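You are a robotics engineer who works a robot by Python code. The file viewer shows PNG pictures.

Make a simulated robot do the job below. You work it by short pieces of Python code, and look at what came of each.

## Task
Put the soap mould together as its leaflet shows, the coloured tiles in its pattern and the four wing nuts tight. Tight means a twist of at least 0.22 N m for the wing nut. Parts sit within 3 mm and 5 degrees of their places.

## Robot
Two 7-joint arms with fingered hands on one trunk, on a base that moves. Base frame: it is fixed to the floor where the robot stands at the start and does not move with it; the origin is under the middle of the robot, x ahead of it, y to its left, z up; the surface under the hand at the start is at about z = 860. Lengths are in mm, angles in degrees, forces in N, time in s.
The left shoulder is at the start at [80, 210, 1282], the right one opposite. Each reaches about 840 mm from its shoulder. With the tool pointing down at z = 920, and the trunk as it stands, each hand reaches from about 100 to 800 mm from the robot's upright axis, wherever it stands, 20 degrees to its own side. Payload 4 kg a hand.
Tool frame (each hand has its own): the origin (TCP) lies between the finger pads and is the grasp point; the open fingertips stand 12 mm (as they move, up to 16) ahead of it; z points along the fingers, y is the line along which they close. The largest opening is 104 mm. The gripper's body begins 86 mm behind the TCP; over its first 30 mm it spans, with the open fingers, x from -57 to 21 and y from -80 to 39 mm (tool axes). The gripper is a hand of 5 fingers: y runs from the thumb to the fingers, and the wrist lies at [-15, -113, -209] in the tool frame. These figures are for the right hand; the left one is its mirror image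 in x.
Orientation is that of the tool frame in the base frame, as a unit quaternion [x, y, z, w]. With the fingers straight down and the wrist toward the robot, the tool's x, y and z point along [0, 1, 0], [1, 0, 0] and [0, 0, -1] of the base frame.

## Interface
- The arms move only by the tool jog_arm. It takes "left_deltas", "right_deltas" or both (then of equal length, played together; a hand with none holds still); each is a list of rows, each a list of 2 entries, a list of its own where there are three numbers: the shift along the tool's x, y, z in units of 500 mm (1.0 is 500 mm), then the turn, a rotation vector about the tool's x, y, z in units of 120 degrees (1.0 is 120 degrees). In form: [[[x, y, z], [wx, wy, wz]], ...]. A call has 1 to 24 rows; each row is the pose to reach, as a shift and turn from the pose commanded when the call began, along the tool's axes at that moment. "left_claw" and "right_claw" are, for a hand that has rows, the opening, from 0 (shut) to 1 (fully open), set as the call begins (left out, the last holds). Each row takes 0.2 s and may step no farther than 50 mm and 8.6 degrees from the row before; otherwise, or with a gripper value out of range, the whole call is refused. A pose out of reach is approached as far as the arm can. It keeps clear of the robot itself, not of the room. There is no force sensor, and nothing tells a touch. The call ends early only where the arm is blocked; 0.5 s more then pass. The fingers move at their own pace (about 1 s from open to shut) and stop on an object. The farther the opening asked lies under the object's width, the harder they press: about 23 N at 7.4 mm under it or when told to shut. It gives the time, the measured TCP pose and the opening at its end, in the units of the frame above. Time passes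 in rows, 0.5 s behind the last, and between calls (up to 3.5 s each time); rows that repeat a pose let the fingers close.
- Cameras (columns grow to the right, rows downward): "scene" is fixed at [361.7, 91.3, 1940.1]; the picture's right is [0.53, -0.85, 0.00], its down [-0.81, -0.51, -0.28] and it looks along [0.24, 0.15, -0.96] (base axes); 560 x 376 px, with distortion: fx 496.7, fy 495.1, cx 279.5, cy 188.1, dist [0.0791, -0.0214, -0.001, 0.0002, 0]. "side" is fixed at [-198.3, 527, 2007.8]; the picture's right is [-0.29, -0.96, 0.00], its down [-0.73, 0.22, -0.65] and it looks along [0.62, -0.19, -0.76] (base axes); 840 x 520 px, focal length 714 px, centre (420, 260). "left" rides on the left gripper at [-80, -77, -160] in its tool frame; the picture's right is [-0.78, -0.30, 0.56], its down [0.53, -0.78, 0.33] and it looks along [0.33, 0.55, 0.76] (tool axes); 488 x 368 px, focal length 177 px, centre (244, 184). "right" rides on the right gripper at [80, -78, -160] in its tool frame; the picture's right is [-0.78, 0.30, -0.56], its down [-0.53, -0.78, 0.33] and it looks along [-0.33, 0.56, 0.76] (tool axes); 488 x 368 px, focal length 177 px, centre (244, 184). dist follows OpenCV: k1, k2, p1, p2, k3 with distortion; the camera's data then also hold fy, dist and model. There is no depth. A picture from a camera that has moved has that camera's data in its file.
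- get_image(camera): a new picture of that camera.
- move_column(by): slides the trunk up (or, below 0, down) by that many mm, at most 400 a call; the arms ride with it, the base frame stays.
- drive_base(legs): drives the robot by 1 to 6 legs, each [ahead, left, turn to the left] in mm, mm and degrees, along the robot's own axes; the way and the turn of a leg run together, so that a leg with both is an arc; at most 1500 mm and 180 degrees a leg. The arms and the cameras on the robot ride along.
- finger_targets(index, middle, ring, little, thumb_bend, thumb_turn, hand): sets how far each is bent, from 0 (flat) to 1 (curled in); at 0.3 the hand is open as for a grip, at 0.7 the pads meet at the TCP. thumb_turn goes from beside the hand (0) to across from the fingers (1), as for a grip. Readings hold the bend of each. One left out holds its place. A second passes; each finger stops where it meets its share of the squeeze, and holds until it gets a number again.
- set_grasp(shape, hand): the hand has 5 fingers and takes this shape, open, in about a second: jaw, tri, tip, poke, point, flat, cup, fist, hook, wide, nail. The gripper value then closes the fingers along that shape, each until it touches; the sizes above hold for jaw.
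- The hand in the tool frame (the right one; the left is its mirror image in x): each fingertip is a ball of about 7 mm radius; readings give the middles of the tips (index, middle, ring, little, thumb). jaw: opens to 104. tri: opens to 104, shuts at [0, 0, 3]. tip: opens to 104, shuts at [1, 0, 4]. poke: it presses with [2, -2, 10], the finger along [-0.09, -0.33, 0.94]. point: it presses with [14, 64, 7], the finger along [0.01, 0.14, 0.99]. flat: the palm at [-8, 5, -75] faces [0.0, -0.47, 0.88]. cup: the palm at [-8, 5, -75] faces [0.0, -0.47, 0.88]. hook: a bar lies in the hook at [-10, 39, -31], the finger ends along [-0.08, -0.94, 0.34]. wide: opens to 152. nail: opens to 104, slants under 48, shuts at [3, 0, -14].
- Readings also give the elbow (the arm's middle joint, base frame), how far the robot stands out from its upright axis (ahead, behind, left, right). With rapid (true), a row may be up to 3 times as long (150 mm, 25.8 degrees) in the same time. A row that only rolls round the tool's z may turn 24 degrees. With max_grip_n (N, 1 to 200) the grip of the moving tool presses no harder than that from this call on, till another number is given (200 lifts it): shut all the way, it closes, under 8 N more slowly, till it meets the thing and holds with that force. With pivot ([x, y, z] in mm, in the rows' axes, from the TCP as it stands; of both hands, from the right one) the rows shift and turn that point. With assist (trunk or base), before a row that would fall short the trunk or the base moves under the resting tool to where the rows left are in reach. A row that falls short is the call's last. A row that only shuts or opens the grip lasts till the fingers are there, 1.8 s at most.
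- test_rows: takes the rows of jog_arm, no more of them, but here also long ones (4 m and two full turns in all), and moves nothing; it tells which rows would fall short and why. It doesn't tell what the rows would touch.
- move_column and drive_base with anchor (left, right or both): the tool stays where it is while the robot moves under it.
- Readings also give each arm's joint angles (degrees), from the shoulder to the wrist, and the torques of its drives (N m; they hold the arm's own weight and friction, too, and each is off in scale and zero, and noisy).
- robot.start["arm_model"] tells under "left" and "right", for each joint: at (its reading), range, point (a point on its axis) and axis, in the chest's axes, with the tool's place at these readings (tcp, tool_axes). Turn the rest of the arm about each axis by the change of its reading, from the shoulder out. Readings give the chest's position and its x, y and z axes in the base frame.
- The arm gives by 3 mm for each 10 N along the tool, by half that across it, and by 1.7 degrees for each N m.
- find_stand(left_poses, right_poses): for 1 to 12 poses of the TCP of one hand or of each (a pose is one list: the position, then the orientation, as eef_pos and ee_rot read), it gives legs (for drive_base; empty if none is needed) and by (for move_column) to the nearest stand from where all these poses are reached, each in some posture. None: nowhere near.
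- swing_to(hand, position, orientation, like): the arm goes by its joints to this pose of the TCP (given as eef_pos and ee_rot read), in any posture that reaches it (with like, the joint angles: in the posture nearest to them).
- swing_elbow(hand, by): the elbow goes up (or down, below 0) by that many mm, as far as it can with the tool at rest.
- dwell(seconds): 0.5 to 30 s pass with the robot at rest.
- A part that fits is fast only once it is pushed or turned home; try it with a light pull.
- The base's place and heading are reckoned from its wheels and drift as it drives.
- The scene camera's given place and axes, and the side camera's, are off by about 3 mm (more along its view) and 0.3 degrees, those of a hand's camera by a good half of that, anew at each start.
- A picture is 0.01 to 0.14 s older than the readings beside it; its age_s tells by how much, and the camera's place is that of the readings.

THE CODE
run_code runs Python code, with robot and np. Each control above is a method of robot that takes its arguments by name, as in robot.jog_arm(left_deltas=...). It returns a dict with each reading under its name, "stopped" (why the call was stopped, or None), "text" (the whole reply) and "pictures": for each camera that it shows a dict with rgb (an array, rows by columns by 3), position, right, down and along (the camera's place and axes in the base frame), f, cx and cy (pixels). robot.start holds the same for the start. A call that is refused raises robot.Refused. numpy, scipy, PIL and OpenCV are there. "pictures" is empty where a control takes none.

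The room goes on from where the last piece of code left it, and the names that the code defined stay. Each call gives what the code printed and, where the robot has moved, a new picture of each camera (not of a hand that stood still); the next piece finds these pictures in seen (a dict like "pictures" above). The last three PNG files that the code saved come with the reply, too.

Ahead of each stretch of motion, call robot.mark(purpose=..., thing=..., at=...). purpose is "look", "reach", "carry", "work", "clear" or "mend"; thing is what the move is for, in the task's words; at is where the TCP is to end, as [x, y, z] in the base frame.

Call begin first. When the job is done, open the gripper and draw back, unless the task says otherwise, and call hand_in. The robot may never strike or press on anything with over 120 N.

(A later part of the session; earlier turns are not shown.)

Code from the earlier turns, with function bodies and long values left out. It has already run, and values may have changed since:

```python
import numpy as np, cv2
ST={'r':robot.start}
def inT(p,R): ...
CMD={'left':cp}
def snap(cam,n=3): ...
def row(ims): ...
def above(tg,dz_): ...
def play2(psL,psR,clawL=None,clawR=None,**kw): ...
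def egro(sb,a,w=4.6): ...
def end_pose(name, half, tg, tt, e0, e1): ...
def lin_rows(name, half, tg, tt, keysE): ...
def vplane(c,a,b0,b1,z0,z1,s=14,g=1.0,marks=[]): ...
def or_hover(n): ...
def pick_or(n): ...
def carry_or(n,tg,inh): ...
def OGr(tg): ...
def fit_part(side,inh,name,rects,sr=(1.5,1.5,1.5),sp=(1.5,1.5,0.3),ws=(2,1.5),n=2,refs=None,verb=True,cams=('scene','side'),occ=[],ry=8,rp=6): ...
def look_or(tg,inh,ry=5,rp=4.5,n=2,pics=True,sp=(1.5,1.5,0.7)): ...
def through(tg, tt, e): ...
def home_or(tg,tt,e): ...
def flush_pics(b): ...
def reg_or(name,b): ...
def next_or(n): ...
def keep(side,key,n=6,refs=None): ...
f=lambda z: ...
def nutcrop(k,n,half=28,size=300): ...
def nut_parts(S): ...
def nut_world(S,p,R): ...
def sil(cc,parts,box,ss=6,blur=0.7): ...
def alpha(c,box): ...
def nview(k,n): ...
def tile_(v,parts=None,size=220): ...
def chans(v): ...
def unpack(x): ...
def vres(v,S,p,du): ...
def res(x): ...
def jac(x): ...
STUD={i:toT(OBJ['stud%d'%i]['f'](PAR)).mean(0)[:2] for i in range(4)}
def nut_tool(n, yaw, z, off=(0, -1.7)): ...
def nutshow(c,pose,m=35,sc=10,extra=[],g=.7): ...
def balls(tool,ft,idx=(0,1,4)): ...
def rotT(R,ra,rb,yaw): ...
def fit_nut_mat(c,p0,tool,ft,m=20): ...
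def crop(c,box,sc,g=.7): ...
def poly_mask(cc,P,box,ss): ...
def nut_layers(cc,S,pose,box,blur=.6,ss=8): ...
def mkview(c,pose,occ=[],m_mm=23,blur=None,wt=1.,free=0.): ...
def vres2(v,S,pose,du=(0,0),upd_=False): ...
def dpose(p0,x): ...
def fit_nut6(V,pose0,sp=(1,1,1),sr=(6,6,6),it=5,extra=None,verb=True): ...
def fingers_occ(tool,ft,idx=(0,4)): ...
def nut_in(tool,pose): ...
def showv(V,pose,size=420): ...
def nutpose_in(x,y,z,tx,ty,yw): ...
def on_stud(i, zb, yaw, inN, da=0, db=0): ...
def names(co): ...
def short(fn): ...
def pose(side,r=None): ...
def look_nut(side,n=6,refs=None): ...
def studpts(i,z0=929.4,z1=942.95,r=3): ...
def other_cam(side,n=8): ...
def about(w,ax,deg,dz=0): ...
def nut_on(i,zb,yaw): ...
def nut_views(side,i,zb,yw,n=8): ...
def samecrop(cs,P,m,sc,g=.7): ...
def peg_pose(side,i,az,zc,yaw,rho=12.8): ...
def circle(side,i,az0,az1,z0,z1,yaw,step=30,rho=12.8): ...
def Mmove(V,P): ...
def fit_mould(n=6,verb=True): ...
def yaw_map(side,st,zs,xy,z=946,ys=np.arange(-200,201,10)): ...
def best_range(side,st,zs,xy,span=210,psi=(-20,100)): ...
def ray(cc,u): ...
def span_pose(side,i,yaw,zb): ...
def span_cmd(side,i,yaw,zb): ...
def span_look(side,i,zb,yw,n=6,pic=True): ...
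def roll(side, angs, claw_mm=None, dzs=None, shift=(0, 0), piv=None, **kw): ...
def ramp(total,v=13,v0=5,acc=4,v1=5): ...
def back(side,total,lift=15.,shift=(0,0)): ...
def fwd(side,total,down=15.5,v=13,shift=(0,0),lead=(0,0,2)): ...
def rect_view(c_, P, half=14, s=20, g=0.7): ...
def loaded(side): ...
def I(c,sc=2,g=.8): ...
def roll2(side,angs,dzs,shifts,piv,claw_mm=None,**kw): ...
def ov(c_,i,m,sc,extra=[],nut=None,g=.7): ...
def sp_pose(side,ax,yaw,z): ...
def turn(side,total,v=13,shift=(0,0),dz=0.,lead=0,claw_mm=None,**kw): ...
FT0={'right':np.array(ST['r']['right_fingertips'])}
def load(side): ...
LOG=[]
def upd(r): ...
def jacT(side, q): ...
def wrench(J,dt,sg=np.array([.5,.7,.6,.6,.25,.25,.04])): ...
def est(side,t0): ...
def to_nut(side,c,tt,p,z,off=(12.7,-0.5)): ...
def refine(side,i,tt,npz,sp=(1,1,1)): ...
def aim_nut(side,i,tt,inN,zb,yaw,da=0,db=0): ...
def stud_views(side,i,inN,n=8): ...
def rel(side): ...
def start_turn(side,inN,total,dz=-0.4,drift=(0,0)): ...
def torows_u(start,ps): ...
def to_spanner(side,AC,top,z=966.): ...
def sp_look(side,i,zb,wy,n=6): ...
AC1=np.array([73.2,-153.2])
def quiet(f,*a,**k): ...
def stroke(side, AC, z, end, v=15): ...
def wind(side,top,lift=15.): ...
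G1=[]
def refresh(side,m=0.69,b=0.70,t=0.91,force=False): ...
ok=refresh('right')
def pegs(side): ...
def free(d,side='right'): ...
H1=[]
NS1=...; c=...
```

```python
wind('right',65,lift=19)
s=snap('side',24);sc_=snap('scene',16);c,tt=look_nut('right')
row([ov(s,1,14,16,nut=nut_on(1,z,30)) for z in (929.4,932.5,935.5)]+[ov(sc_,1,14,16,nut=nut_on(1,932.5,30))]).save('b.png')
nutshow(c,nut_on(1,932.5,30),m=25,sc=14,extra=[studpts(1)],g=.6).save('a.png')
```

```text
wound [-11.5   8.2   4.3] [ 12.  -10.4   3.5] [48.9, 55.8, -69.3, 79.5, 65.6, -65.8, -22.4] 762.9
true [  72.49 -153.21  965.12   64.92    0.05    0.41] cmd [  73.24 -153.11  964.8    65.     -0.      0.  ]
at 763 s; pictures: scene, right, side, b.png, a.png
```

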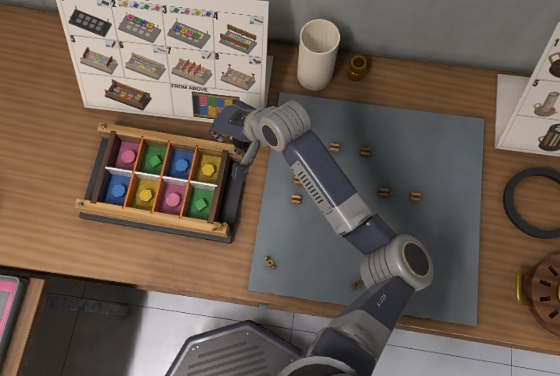

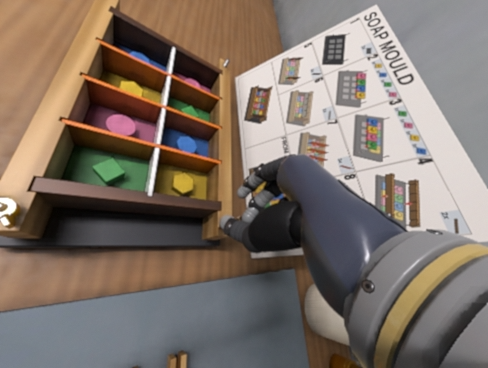

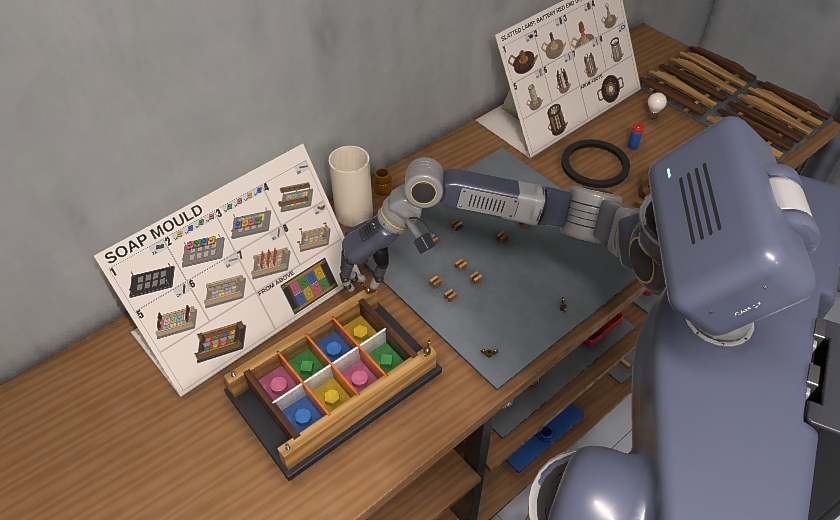

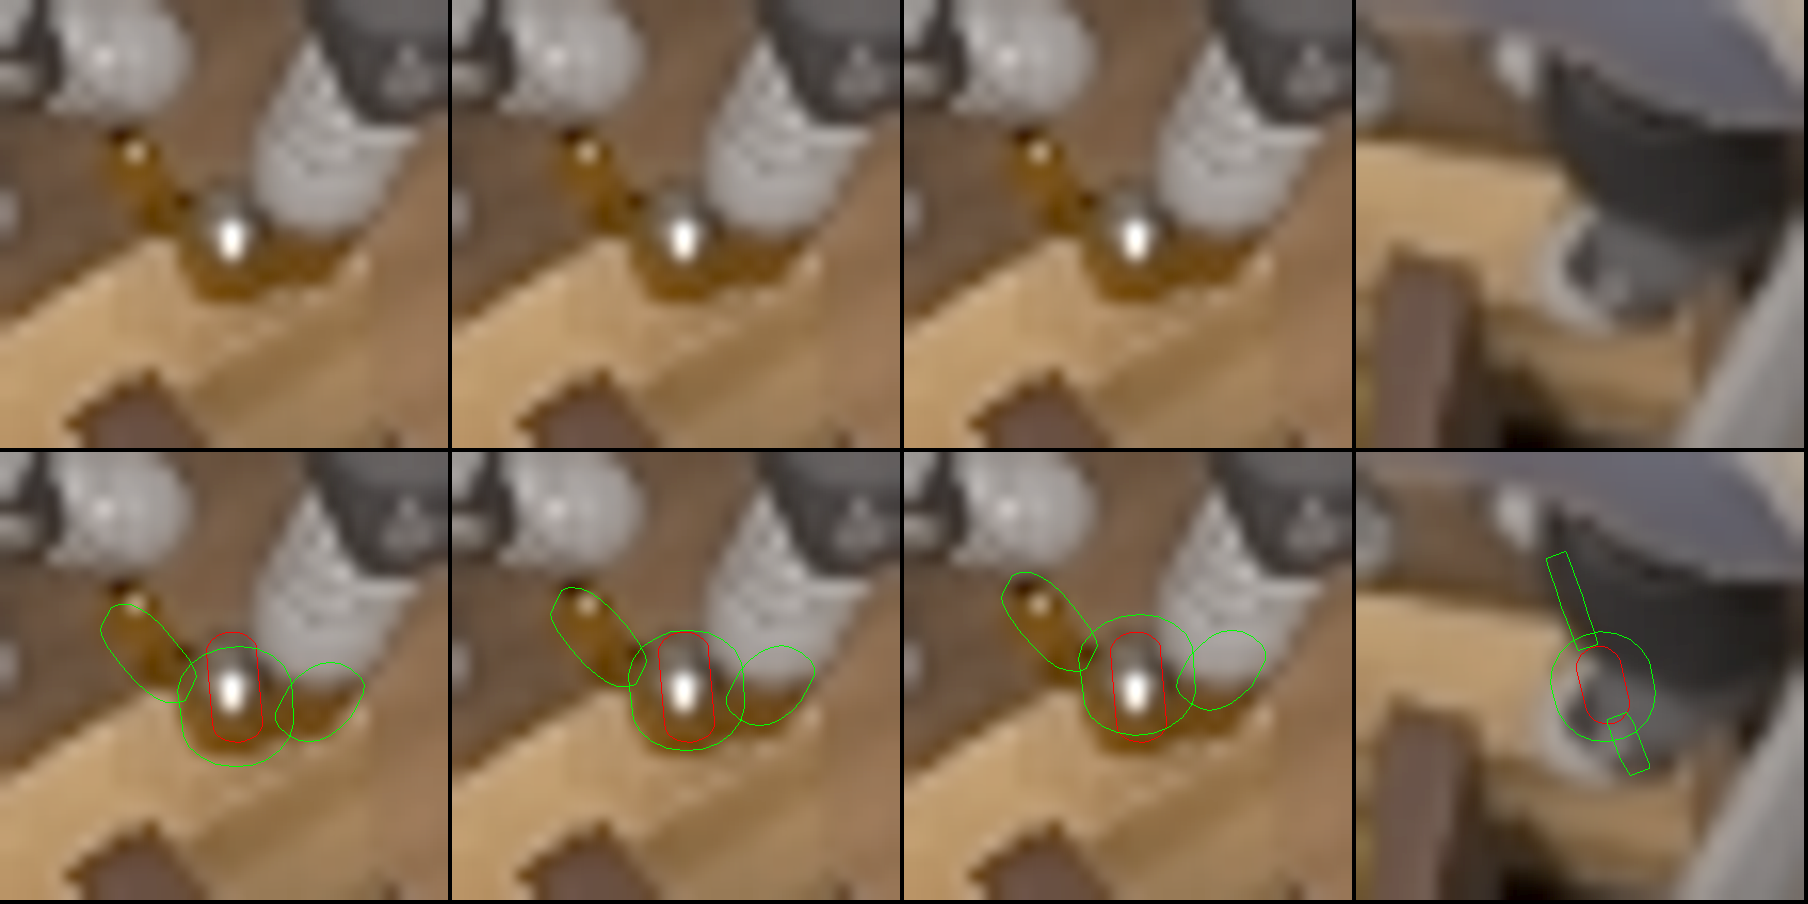

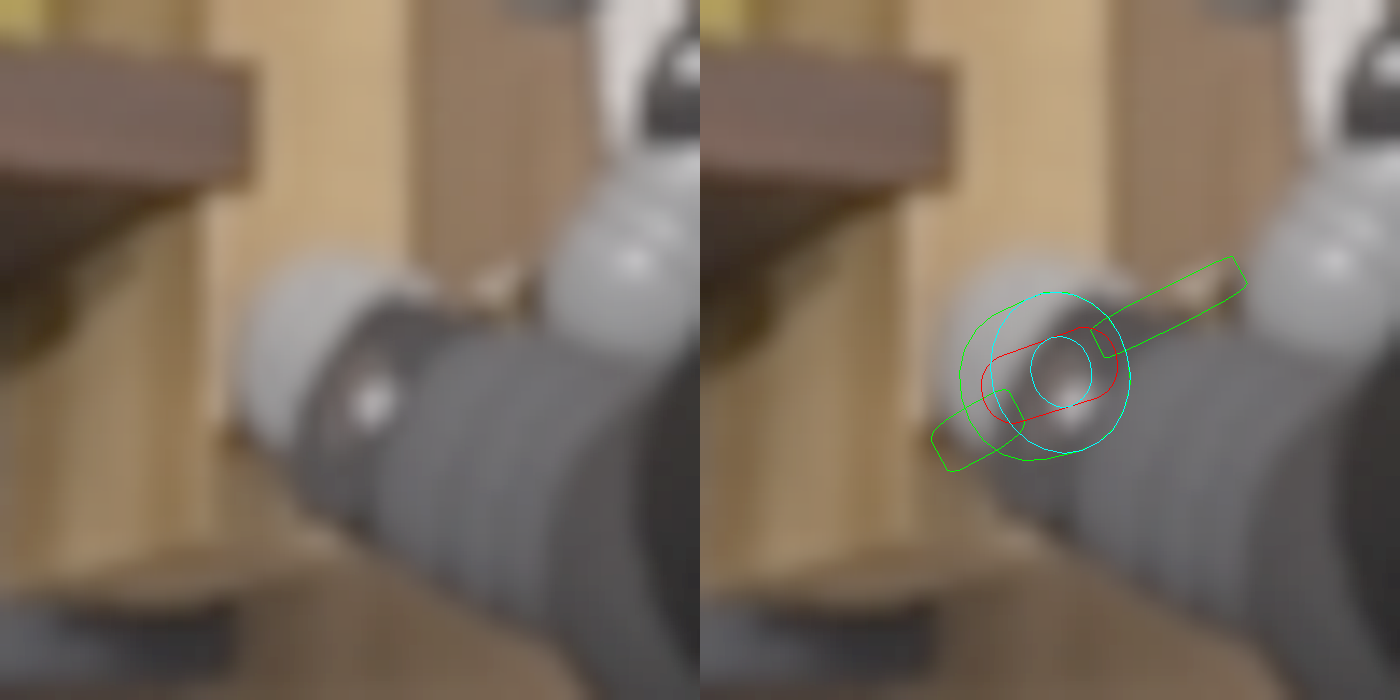

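```python
BASE={}
def step(side,AC,z,end,key,v=12):
    d=stroke(side,AC,z,end,v=v);m,t=pegs(side);r=ST['r'];tau=np.array(r[side+'_joint torques']);print('      pegs',m,t,'ysep',round(m[1]-t[1],1),'r',round(np.linalg.norm((m-t)[:2])/2,1))
    B=BASE.setdefault(key,[]);x=None
    if B:
        y0,t0=min(B,key=lambda b:abs(b[0]-end));x=wrench(jacT(side,r[side+'_joint angles']),tau-t0)[0];print('      vs yaw',y0,'wrench',x)
    d.update(ysep=m[1]-t[1],tau=tau,w=x,end=end);return d
def is_free(d): return d['ysep']<20.0 and d['tau'][6]<0.06 and max(map(abs,d['off']))<2.8
wind('right',130,lift=0.01)
r=upd(robot.finger_targets(middle=0.70,thumb_bend=0.71,thumb_turn=0.92,hand='right'));FT0['right']=np.array(r['right_fingertips']);print(pegs('right'))
robot.mark(purpose="work",thing="wing nut on the far right stud",at=[float(x) for x in sp_pose('right',AC1,-45,945)[0]])
for e in (80,38,-4,-46):
    d=step('right',AC1,945.0,e,1)
    if not is_free(d): break
    BASE[1].append((e,d['tau']))
c,tt=sp_look('right',1,931,e+88)
s=snap('side',16);row([ov(s,1,14,16,nut=nut_on(1,931,e+88))]).save('b.png')
```

```text
wound [-11.5   8.2   4.3] [ 12.  -10.4   3.5] [27.5, 70.3, -65.0, 37.4, 95.1, -94.8, -99.4] 764.4
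(array([-10.9,   7.1,   4.5]), array([11.8, -7.1,  3.4]))
   yaw 80.0 {'give': -4.2, 'lag': -0.17, 'off': [0.7, 0.5, 0.7], 'tilt': [0.03, 0.11]} d finger [ 0.7 -2.1 -2.7] d thumb [ 0.2  2.1 -0.6] tau [-1.51, 9.73, 3.08, 4.62, 1.47, 1.09, 0.07]
      pegs [-10.2   5.    1.8] [12.  -5.   2.8] ysep 10.0 r 12.2
true [  73.45 -153.77  945.09   79.63   -0.03    0.34] cmd [  73.22 -153.1   945.     80.     -0.      0.  ]
   pegs [-10.2   5.    1.8] [12.  -5.   2.8] mid-stud [ -0.6  -0.5 942.8] r 12.2
at 767 s; pictures: scene, right, side, a.png, b.png
```

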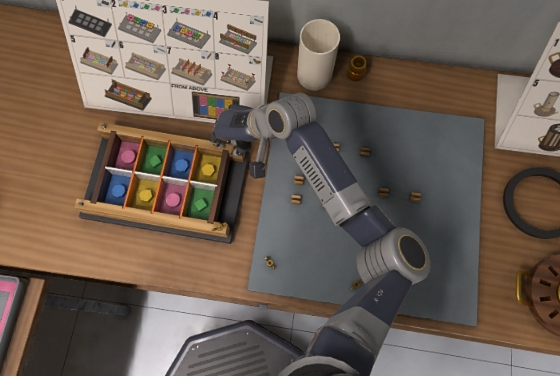

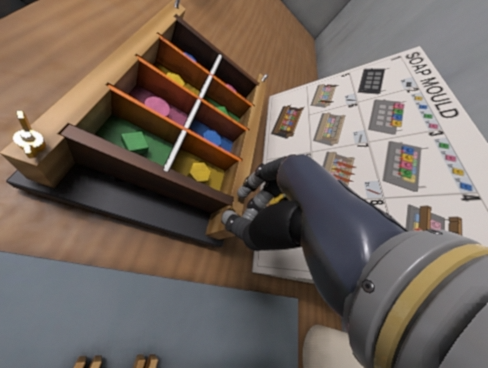

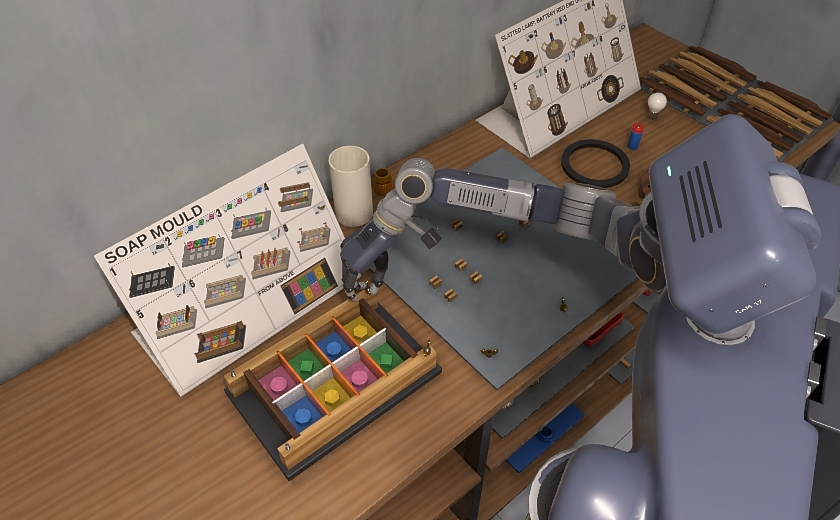

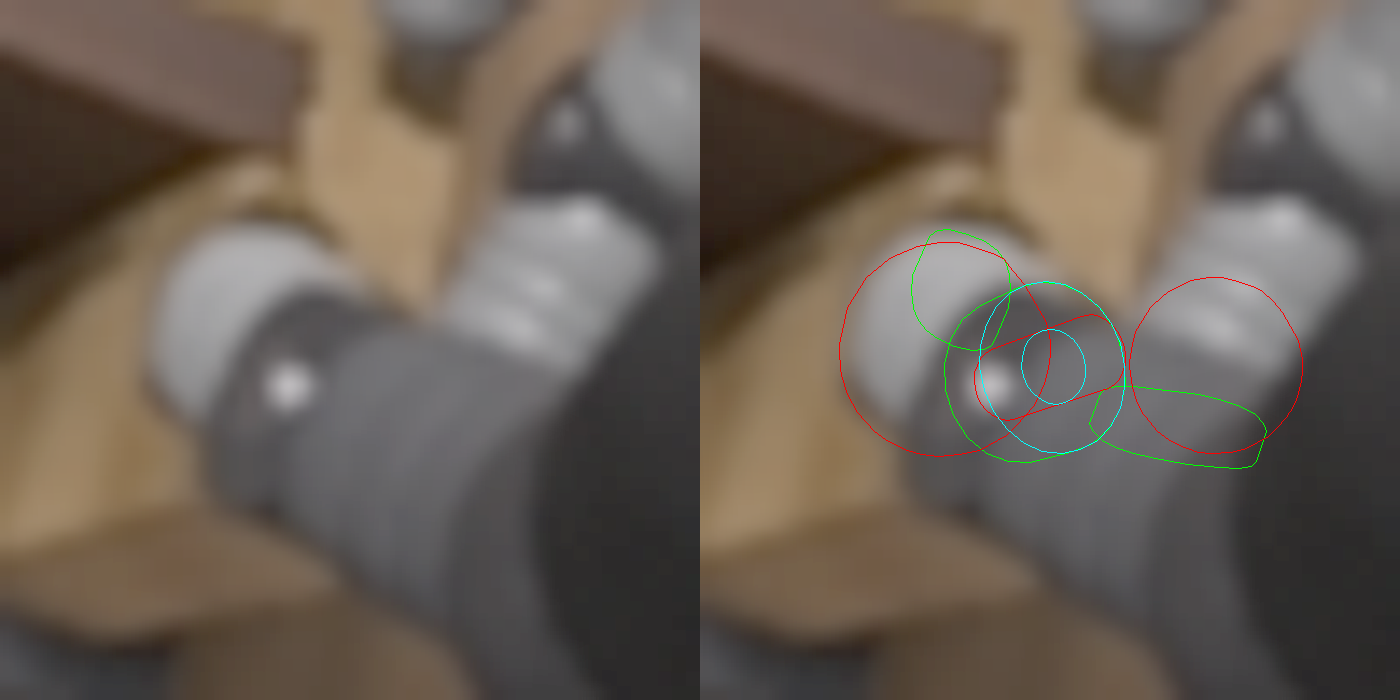

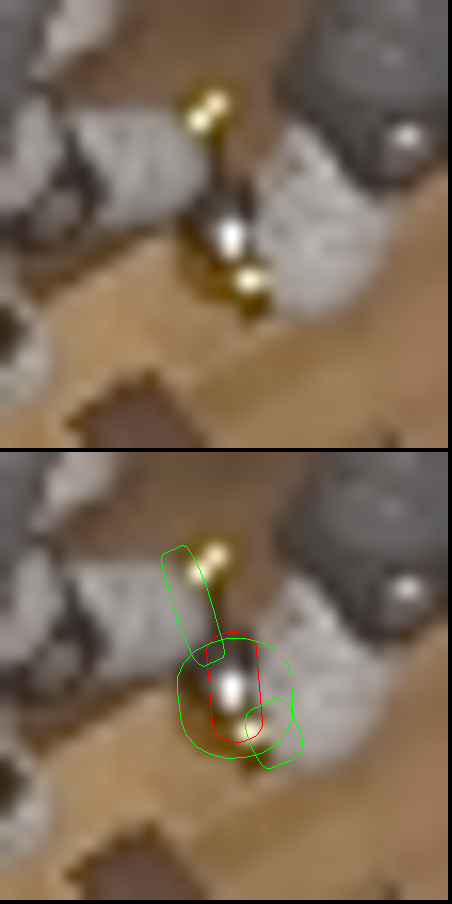

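```python
def is_free(d): return d['ysep']<17.5 and d['tau'][6]<0.14 and max(map(abs,d['off']))<2.8
BASE[1].append((80,d['tau']))
for e in (38,-4,-46):
    d=step('right',AC1,945.0,e,1)
    if not is_free(d): break
    BASE[1].append((e,d['tau']))
c,tt=sp_look('right',1,931,e+75)
s=snap('side',16);row([ov(s,1,14,16,nut=nut_on(1,931,e+75))]).save('b.png')
```

```text
yaw 38.0 {'give': -6.2, 'lag': 0.01, 'off': [-0.7, -0.6, -0.9], 'tilt': [0.19, 0.43]} d finger [ 0.   0.1 -1.6] d thumb [ 0.6  6.3 -2.7] tau [-0.21, 9.19, 3.0, 3.23, -0.47, 0.91, -0.09]
      pegs [-10.9   7.2   2.9] [12.4 -0.8  0.7] ysep 8.0 r 12.3
      vs yaw 80 wrench [-4.73  4.22  5.07 -0.  ]
   yaw -4.0 {'give': -6.8, 'lag': 0.2, 'off': [-0.2, 0.6, -0.4], 'tilt': [0.2, 0.12]} d finger [-0.8 -0.4 -0.3] d thumb [ 1.5  6.4 -3.1] tau [0.6, 9.17, 1.99, 3.13, -0.99, 0.13, -0.12]
      pegs [-11.7   6.7   4.2] [13.3 -0.7  0.3] ysep 7.4 r 13.0
      vs yaw 38 wrench [-2.86 -1.18 -0.63  0.09]
   yaw -46.0 {'give': -4.5, 'lag': -0.09, 'off': [-0.2, 0.4, -0.4], 'tilt': [0.27, -0.18]} d finger [-0.4  1.2 -0.6] d thumb [ 4.2  5.7 -3.6] tau [-0.3, 10.5, 0.97, 3.11, -0.76, -0.17, -0.1]
      pegs [-11.3   8.3   3.9] [16.  -1.4 -0.2] ysep 9.7 r 14.5
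      vs yaw -4 wrench [-1.08 -1.98 -2.32  0.07]
true [  72.15 -151.87  944.8   -46.15    0.06   -0.02] cmd [  73.27 -153.27  945.    -46.     -0.      0.  ]
   pegs [-11.3   8.3   3.9] [16.  -1.4 -0.2] mid-stud [  3.    0.4 942.9] r 14.6
at 772 s; pictures: scene, right, side, a.png, b.png
```

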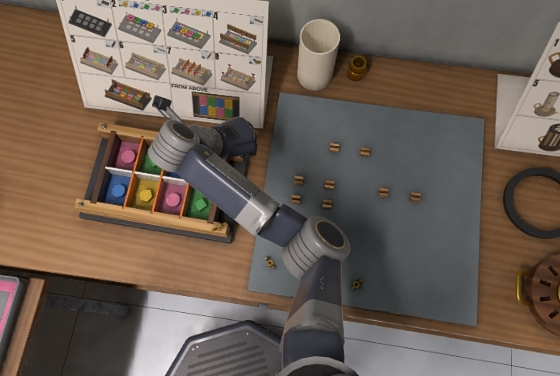

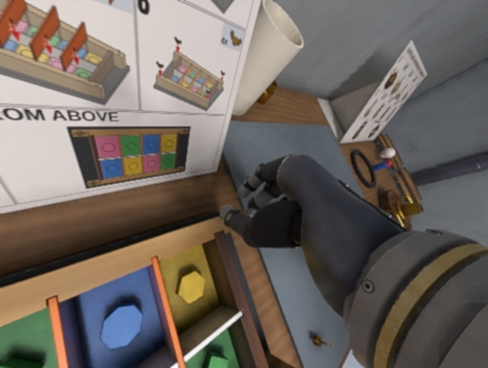

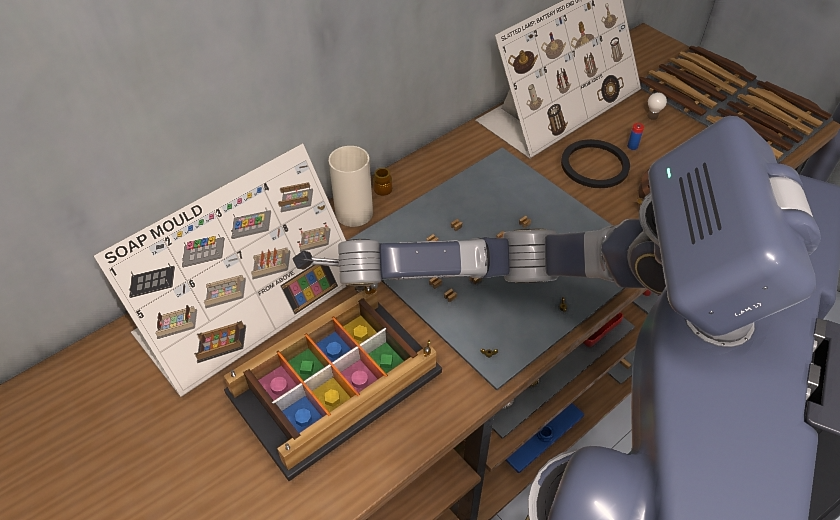

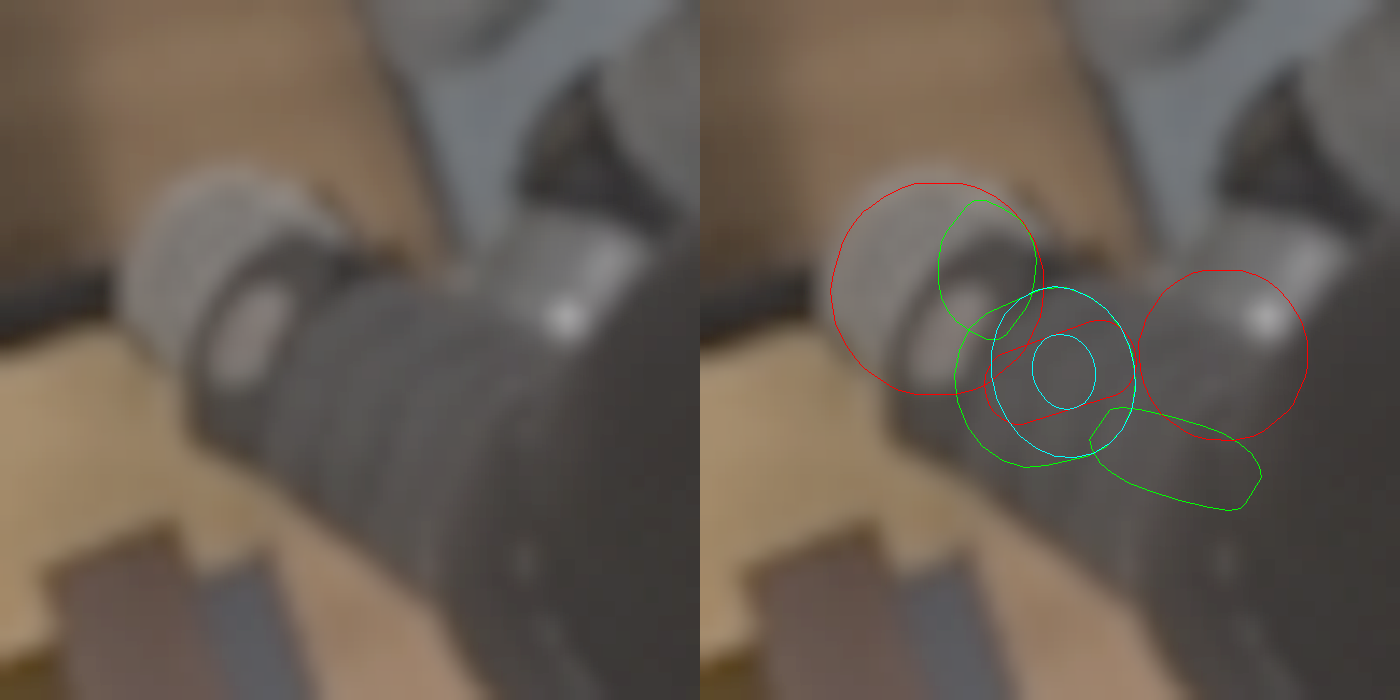

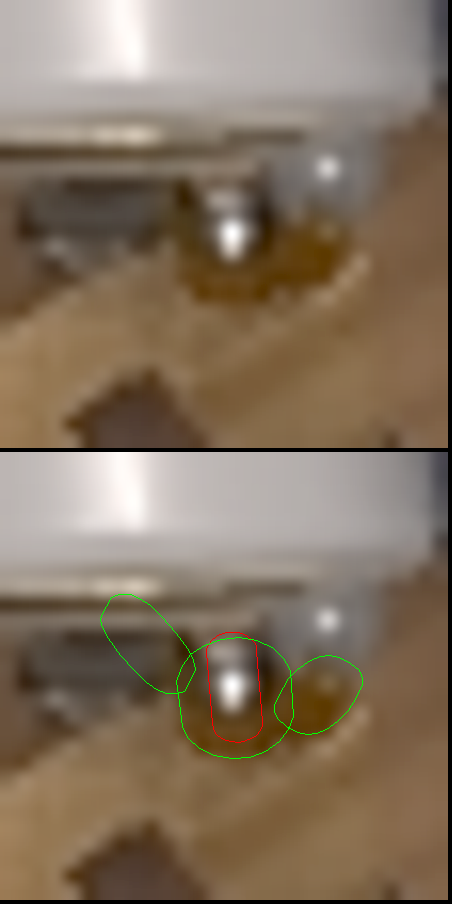

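```python
def cycle(side,AC,z,top,ends,key,i):
    wind(side,top,lift=15.5)
    r=upd(robot.finger_targets(middle=0.70,thumb_bend=0.705,thumb_turn=0.925,hand=side));FT0[side]=np.array(r[side+'_fingertips']);m,t=pegs(side);print('   pegs',m,t)
    if np.abs(m-[-11,7,3.5]).max()>3 or np.abs(t-[10.5,-7,2.5]).max()>3.2: print('fingers off');return None
    for e in ends:
        d=step(side,AC,z,e,key)
        if not is_free(d): break
        BASE[key].append((e,d['tau']))
    return d
d=cycle('right',AC1,944.3,130,(80,38,-4,-46),1,1)
e=inT(*CMD['right'])[3];c,tt=sp_look('right',1,930.5,e+90)
s=snap('side',16);row([ov(s,1,14,16,nut=nut_on(1,931,e+90))]).save('b.png')
```

```text
wound [-11.3   8.3   3.9] [15.4  2.2 -0.8] [27.6, 70.2, -65.5, 36.9, 95.7, -94.5, -99.6] 774.5
   pegs [-11.3   8.3   3.9] [ 9.2 -9.6  2.7]
   yaw 80.0 {'give': -7.8, 'lag': -0.06, 'off': [0.8, -0.8, -0.3], 'tilt': [0.14, 0.08]} d finger [ 0.8 -4.4 -0.3] d thumb [ 2.7  3.4 -0.2] tau [-1.34, 8.98, 2.57, 4.2, 1.21, 0.6, 0.09]
      pegs [-10.5   3.9   3.6] [11.9 -6.2  2.5] ysep 10.1 r 12.3
      vs yaw 80 wrench [ 0.82 -1.29  1.59  0.02]
   yaw 38.0 {'give': 0.4, 'lag': 0.15, 'off': [0.3, 0.1, -1.0], 'tilt': [0.12, 0.34]} d finger [ 0.1 -0.5  0.5] d thumb [ 0.  -0.9  1.4] tau [-0.72, 8.0, 2.54, 3.63, -0.13, 0.97, -0.09]
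      pegs [-11.2   7.8   4.4] [  9.2 -10.5   4.1] ysep 18.3 r 13.7
      vs yaw 38 wrench [ 1.43 -0.03  0.83 -0.05]
true [  72.77 -152.6   945.8    37.84    0.11    0.34] cmd [  73.28 -153.14  944.3    38.     -0.      0.  ]
   pegs [-11.2   7.8   4.4] [  9.2 -10.5   4.1] mid-stud [ -0.9  -1.1 941.5] r 13.7
at 780 s; pictures: scene, right, side, a.png, b.png
```

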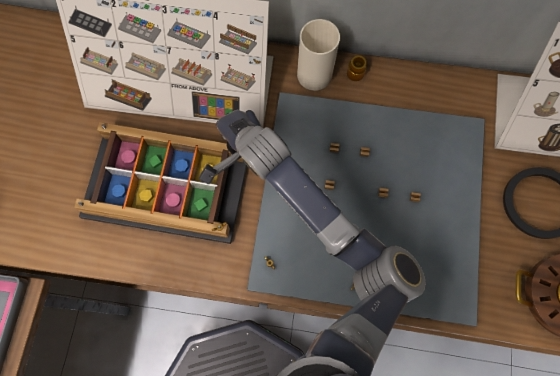

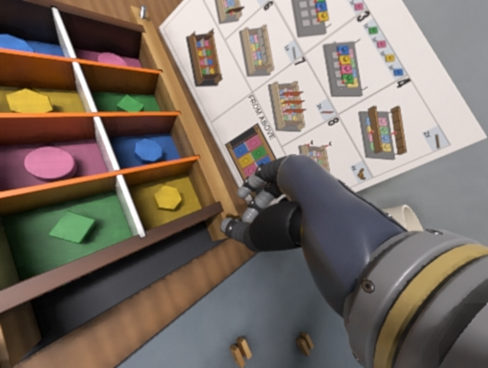

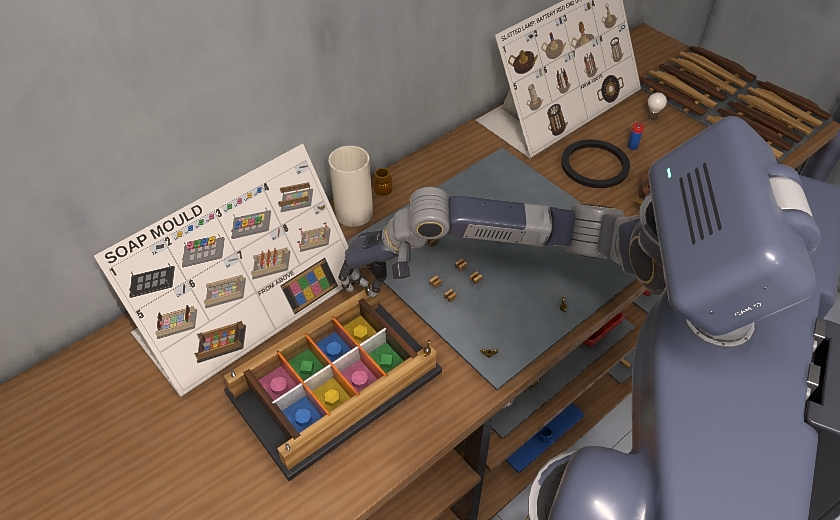

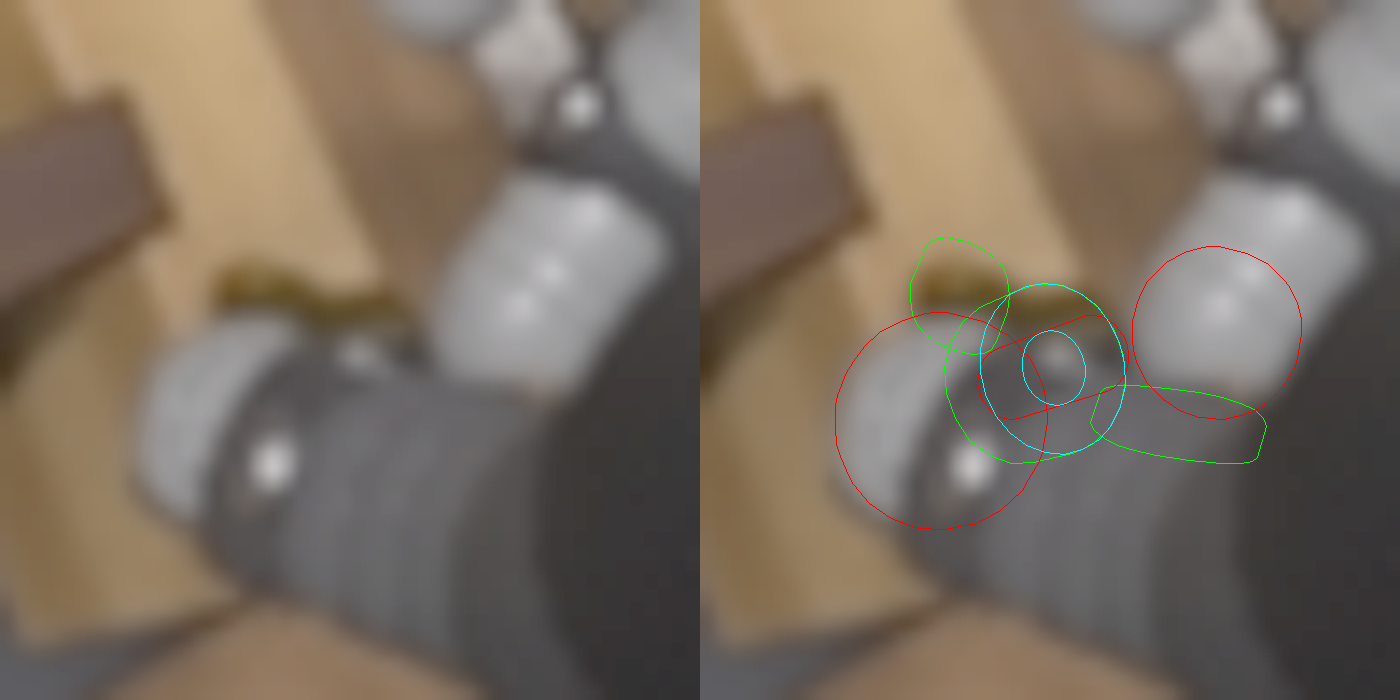

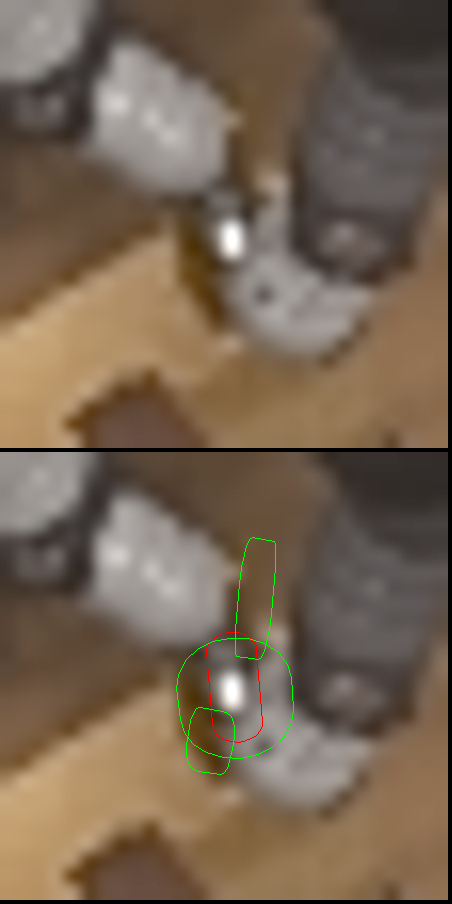

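```python
SS=[s]
for e in (23,8):
    d=step('right',AC1,944.3,e,1,v=8);SS.append(snap('side',12))
    if d['w'][3]>0.3 or d['ysep']>23: break
c,tt=sp_look('right',1,930.5,-50)
row([ov(x_,1,14,16,nut=nut_on(1,931,-45)) for x_ in SS]).save('b.png')
```

```text
yaw 23.0 {'give': -9.4, 'lag': -0.29, 'off': [-0.7, 0.6, -0.1], 'tilt': [-0.08, 0.08]} d finger [-0.4 -4.2 -0.5] d thumb [ 2.   5.2 -1.8] tau [-1.43, 8.2, 3.02, 4.74, -0.34, 1.29, 0.08]
      pegs [-11.7   4.1   3.4] [11.2 -4.4  0.9] ysep 8.5 r 12.2
      vs yaw 38 wrench [ 2.48 -0.17 -1.36  0.09]
   yaw 8.0 {'give': -11.1, 'lag': 0.19, 'off': [-0.5, 0.3, 0.1], 'tilt': [0.27, 0.21]} d finger [-0.4 -4.2 -0.5] d thumb [ 2.2  6.9 -1.9] tau [-0.18, 8.88, 2.47, 4.66, -0.92, 0.98, 0.07]
      pegs [-11.7   4.1   3.4] [11.4 -2.7  0.8] ysep 6.8 r 12.0
      vs yaw -4 wrench [ 2.83  0.89 -1.87  0.08]
true [  72.54 -152.9   944.96    8.24    0.12    0.4 ] cmd [  73.3  -153.19  944.3     8.     -0.      0.  ]
   pegs [-11.7   4.1   3.4] [11.4 -2.7  0.8] mid-stud [  0.1   0.2 942.9] r 12.1
at 782 s; pictures: scene, right, side, a.png, b.png
```

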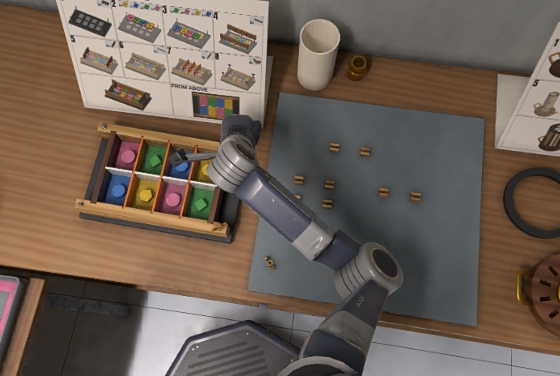

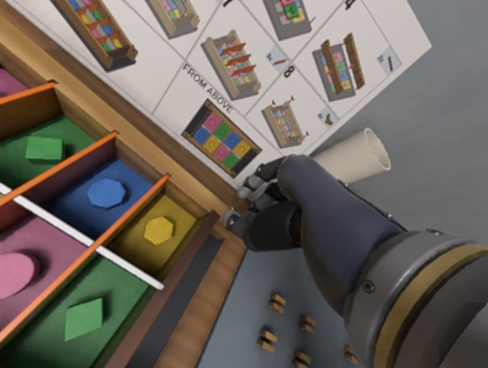

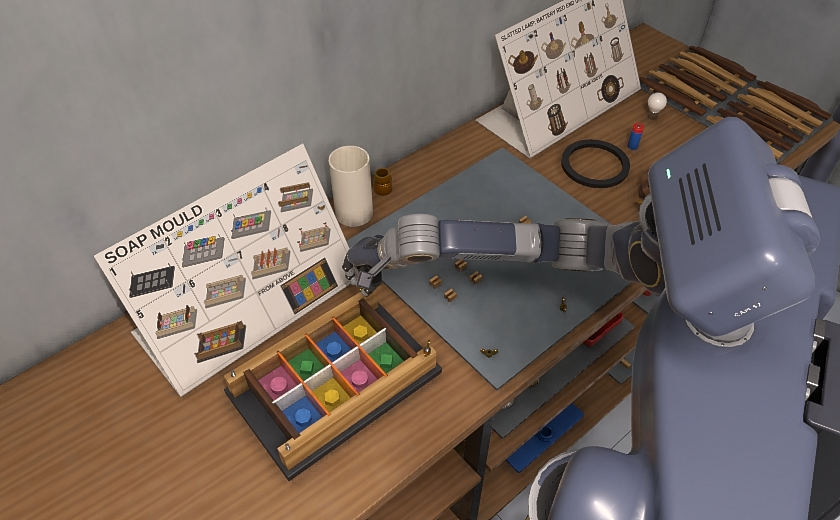

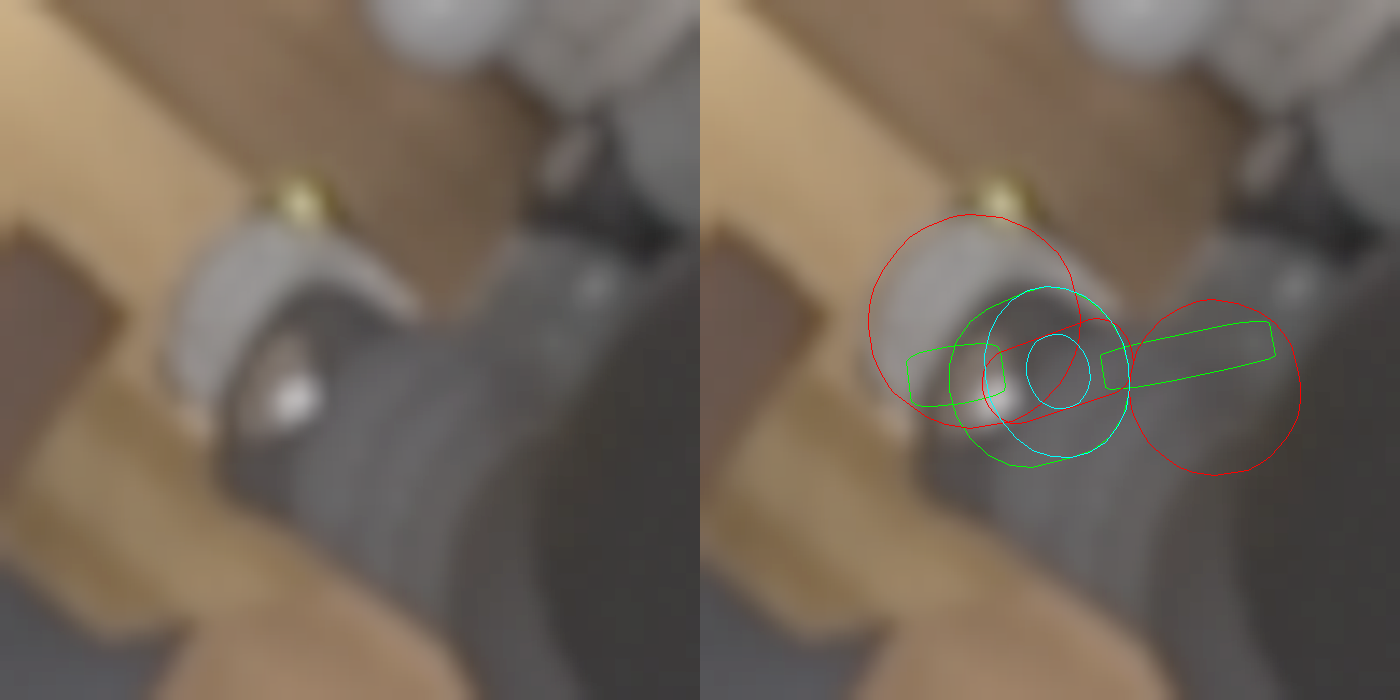

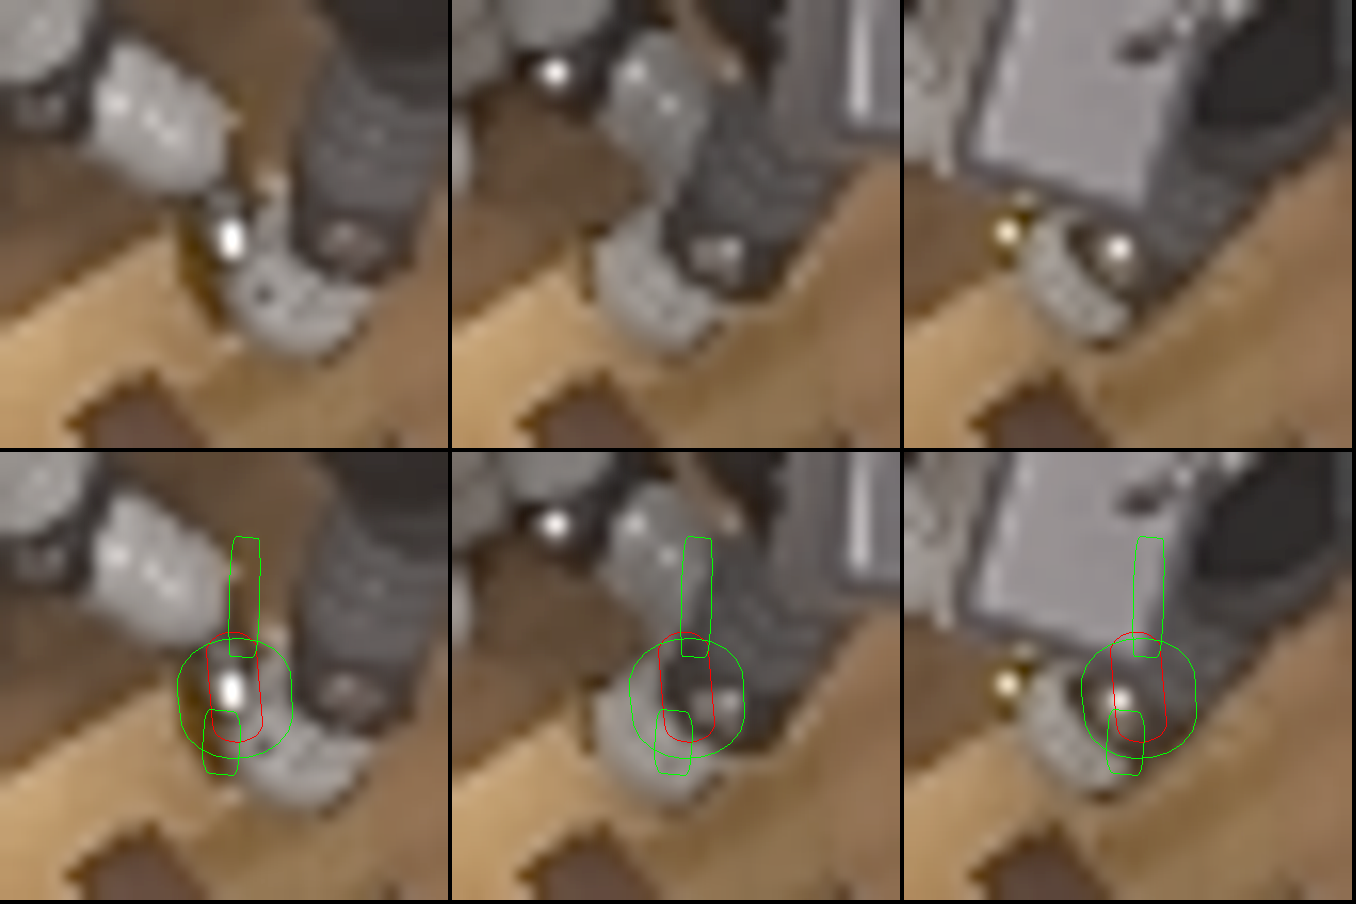

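```python
def is_free(d): return d['ysep']<20.5 and d['tau'][6]<0.16 and max(map(abs,d['off']))<2.8 and (d['w'] is None or d['w'][3]<0.17)
d=step('right',AC1,944.3,-46,1)
if is_free(d):
    BASE[1].append((-46,d['tau']));d=cycle('right',AC1,943.8,132,(80,38,-4,-46),1,1)
e=inT(*CMD['right'])[3];c,tt=sp_look('right',1,930,e+100)
s=snap('side',16);row([ov(s,1,14,16,nut=nut_on(1,931,e+100))]).save('b.png')
```

```text
yaw -46.0 {'give': -12.0, 'lag': -0.25, 'off': [-1.2, 0.6, 0.1], 'tilt': [0.07, 0.25]} d finger [-0.4 -4.2 -0.5] d thumb [ 2.5  7.8 -3.1] tau [-0.64, 11.15, 1.32, 3.68, -0.94, -0.21, 0.01]
      pegs [-11.7   4.1   3.4] [11.7 -1.8 -0.4] ysep 5.9 r 12.1
      vs yaw -46 wrench [ 0.08 -0.78 -2.09  0.12]
   wound [-11.2   6.6   4.2] [ 8.8 -9.5  3.1] [26.7, 70.7, -65.9, 35.7, 95.8, -95.5, -101.7] 785.6
   pegs [-11.2   6.6   4.2] [ 9.6 -8.9  3.6]
   yaw 80.0 {'give': -3.9, 'lag': -0.29, 'off': [1.4, -0.4, 0.6], 'tilt': [-0.11, 0.03]} d finger [-0.2 -0.9 -0.5] d thumb [ 1.6  3.  -0.1] tau [-0.93, 9.56, 2.73, 3.95, 0.94, 0.81, 0.05]
      pegs [-11.4   5.7   3.7] [11.2 -5.9  3.5] ysep 11.6 r 12.7
      vs yaw 80 wrench [-0.55 -1.4   1.61  0.04]
   yaw 38.0 {'give': 1.9, 'lag': -0.1, 'off': [-0.2, 0.1, 0.6], 'tilt': [0.23, 0.11]} d finger [1.1 0.1 1.3] d thumb [-1.6 -1.8  0.1] tau [-0.44, 8.23, 2.3, 3.09, -0.03, 0.3, -0.11]
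      pegs [-10.1   6.7   5.5] [  8.  -10.7   3.7] ysep 17.4 r 12.6
      vs yaw 38 wrench [ 1.   -2.84  0.81 -0.02]
   yaw -4.0 {'give': 5.6, 'lag': 0.04, 'off': [0.3, 1.3, 0.6], 'tilt': [-0.02, 0.26]} d finger [-0.8  4.1  1. ] d thumb [ 1.2 -1.5 -1.2] tau [-0.69, 8.54, 2.0, 3.79, -0.5, 0.06, -0.03]
      pegs [-12.   10.7   5.2] [ 10.8 -10.4   2.4] ysep 21.1 r 15.5
      vs yaw -4 wrench [ 1.05 -2.86 -1.09  0.1 ]
true [  72.34 -152.46  944.56   -4.08   -0.16    0.18] cmd [  73.3  -153.21  943.8    -4.     -0.      0.  ]
   pegs [-12.   10.7   5.2] [ 10.8 -10.4   2.4] mid-stud [ -0.8   0.  940.8] r 15.6
at 792 s; pictures: scene, right, side, a.png, b.png
```

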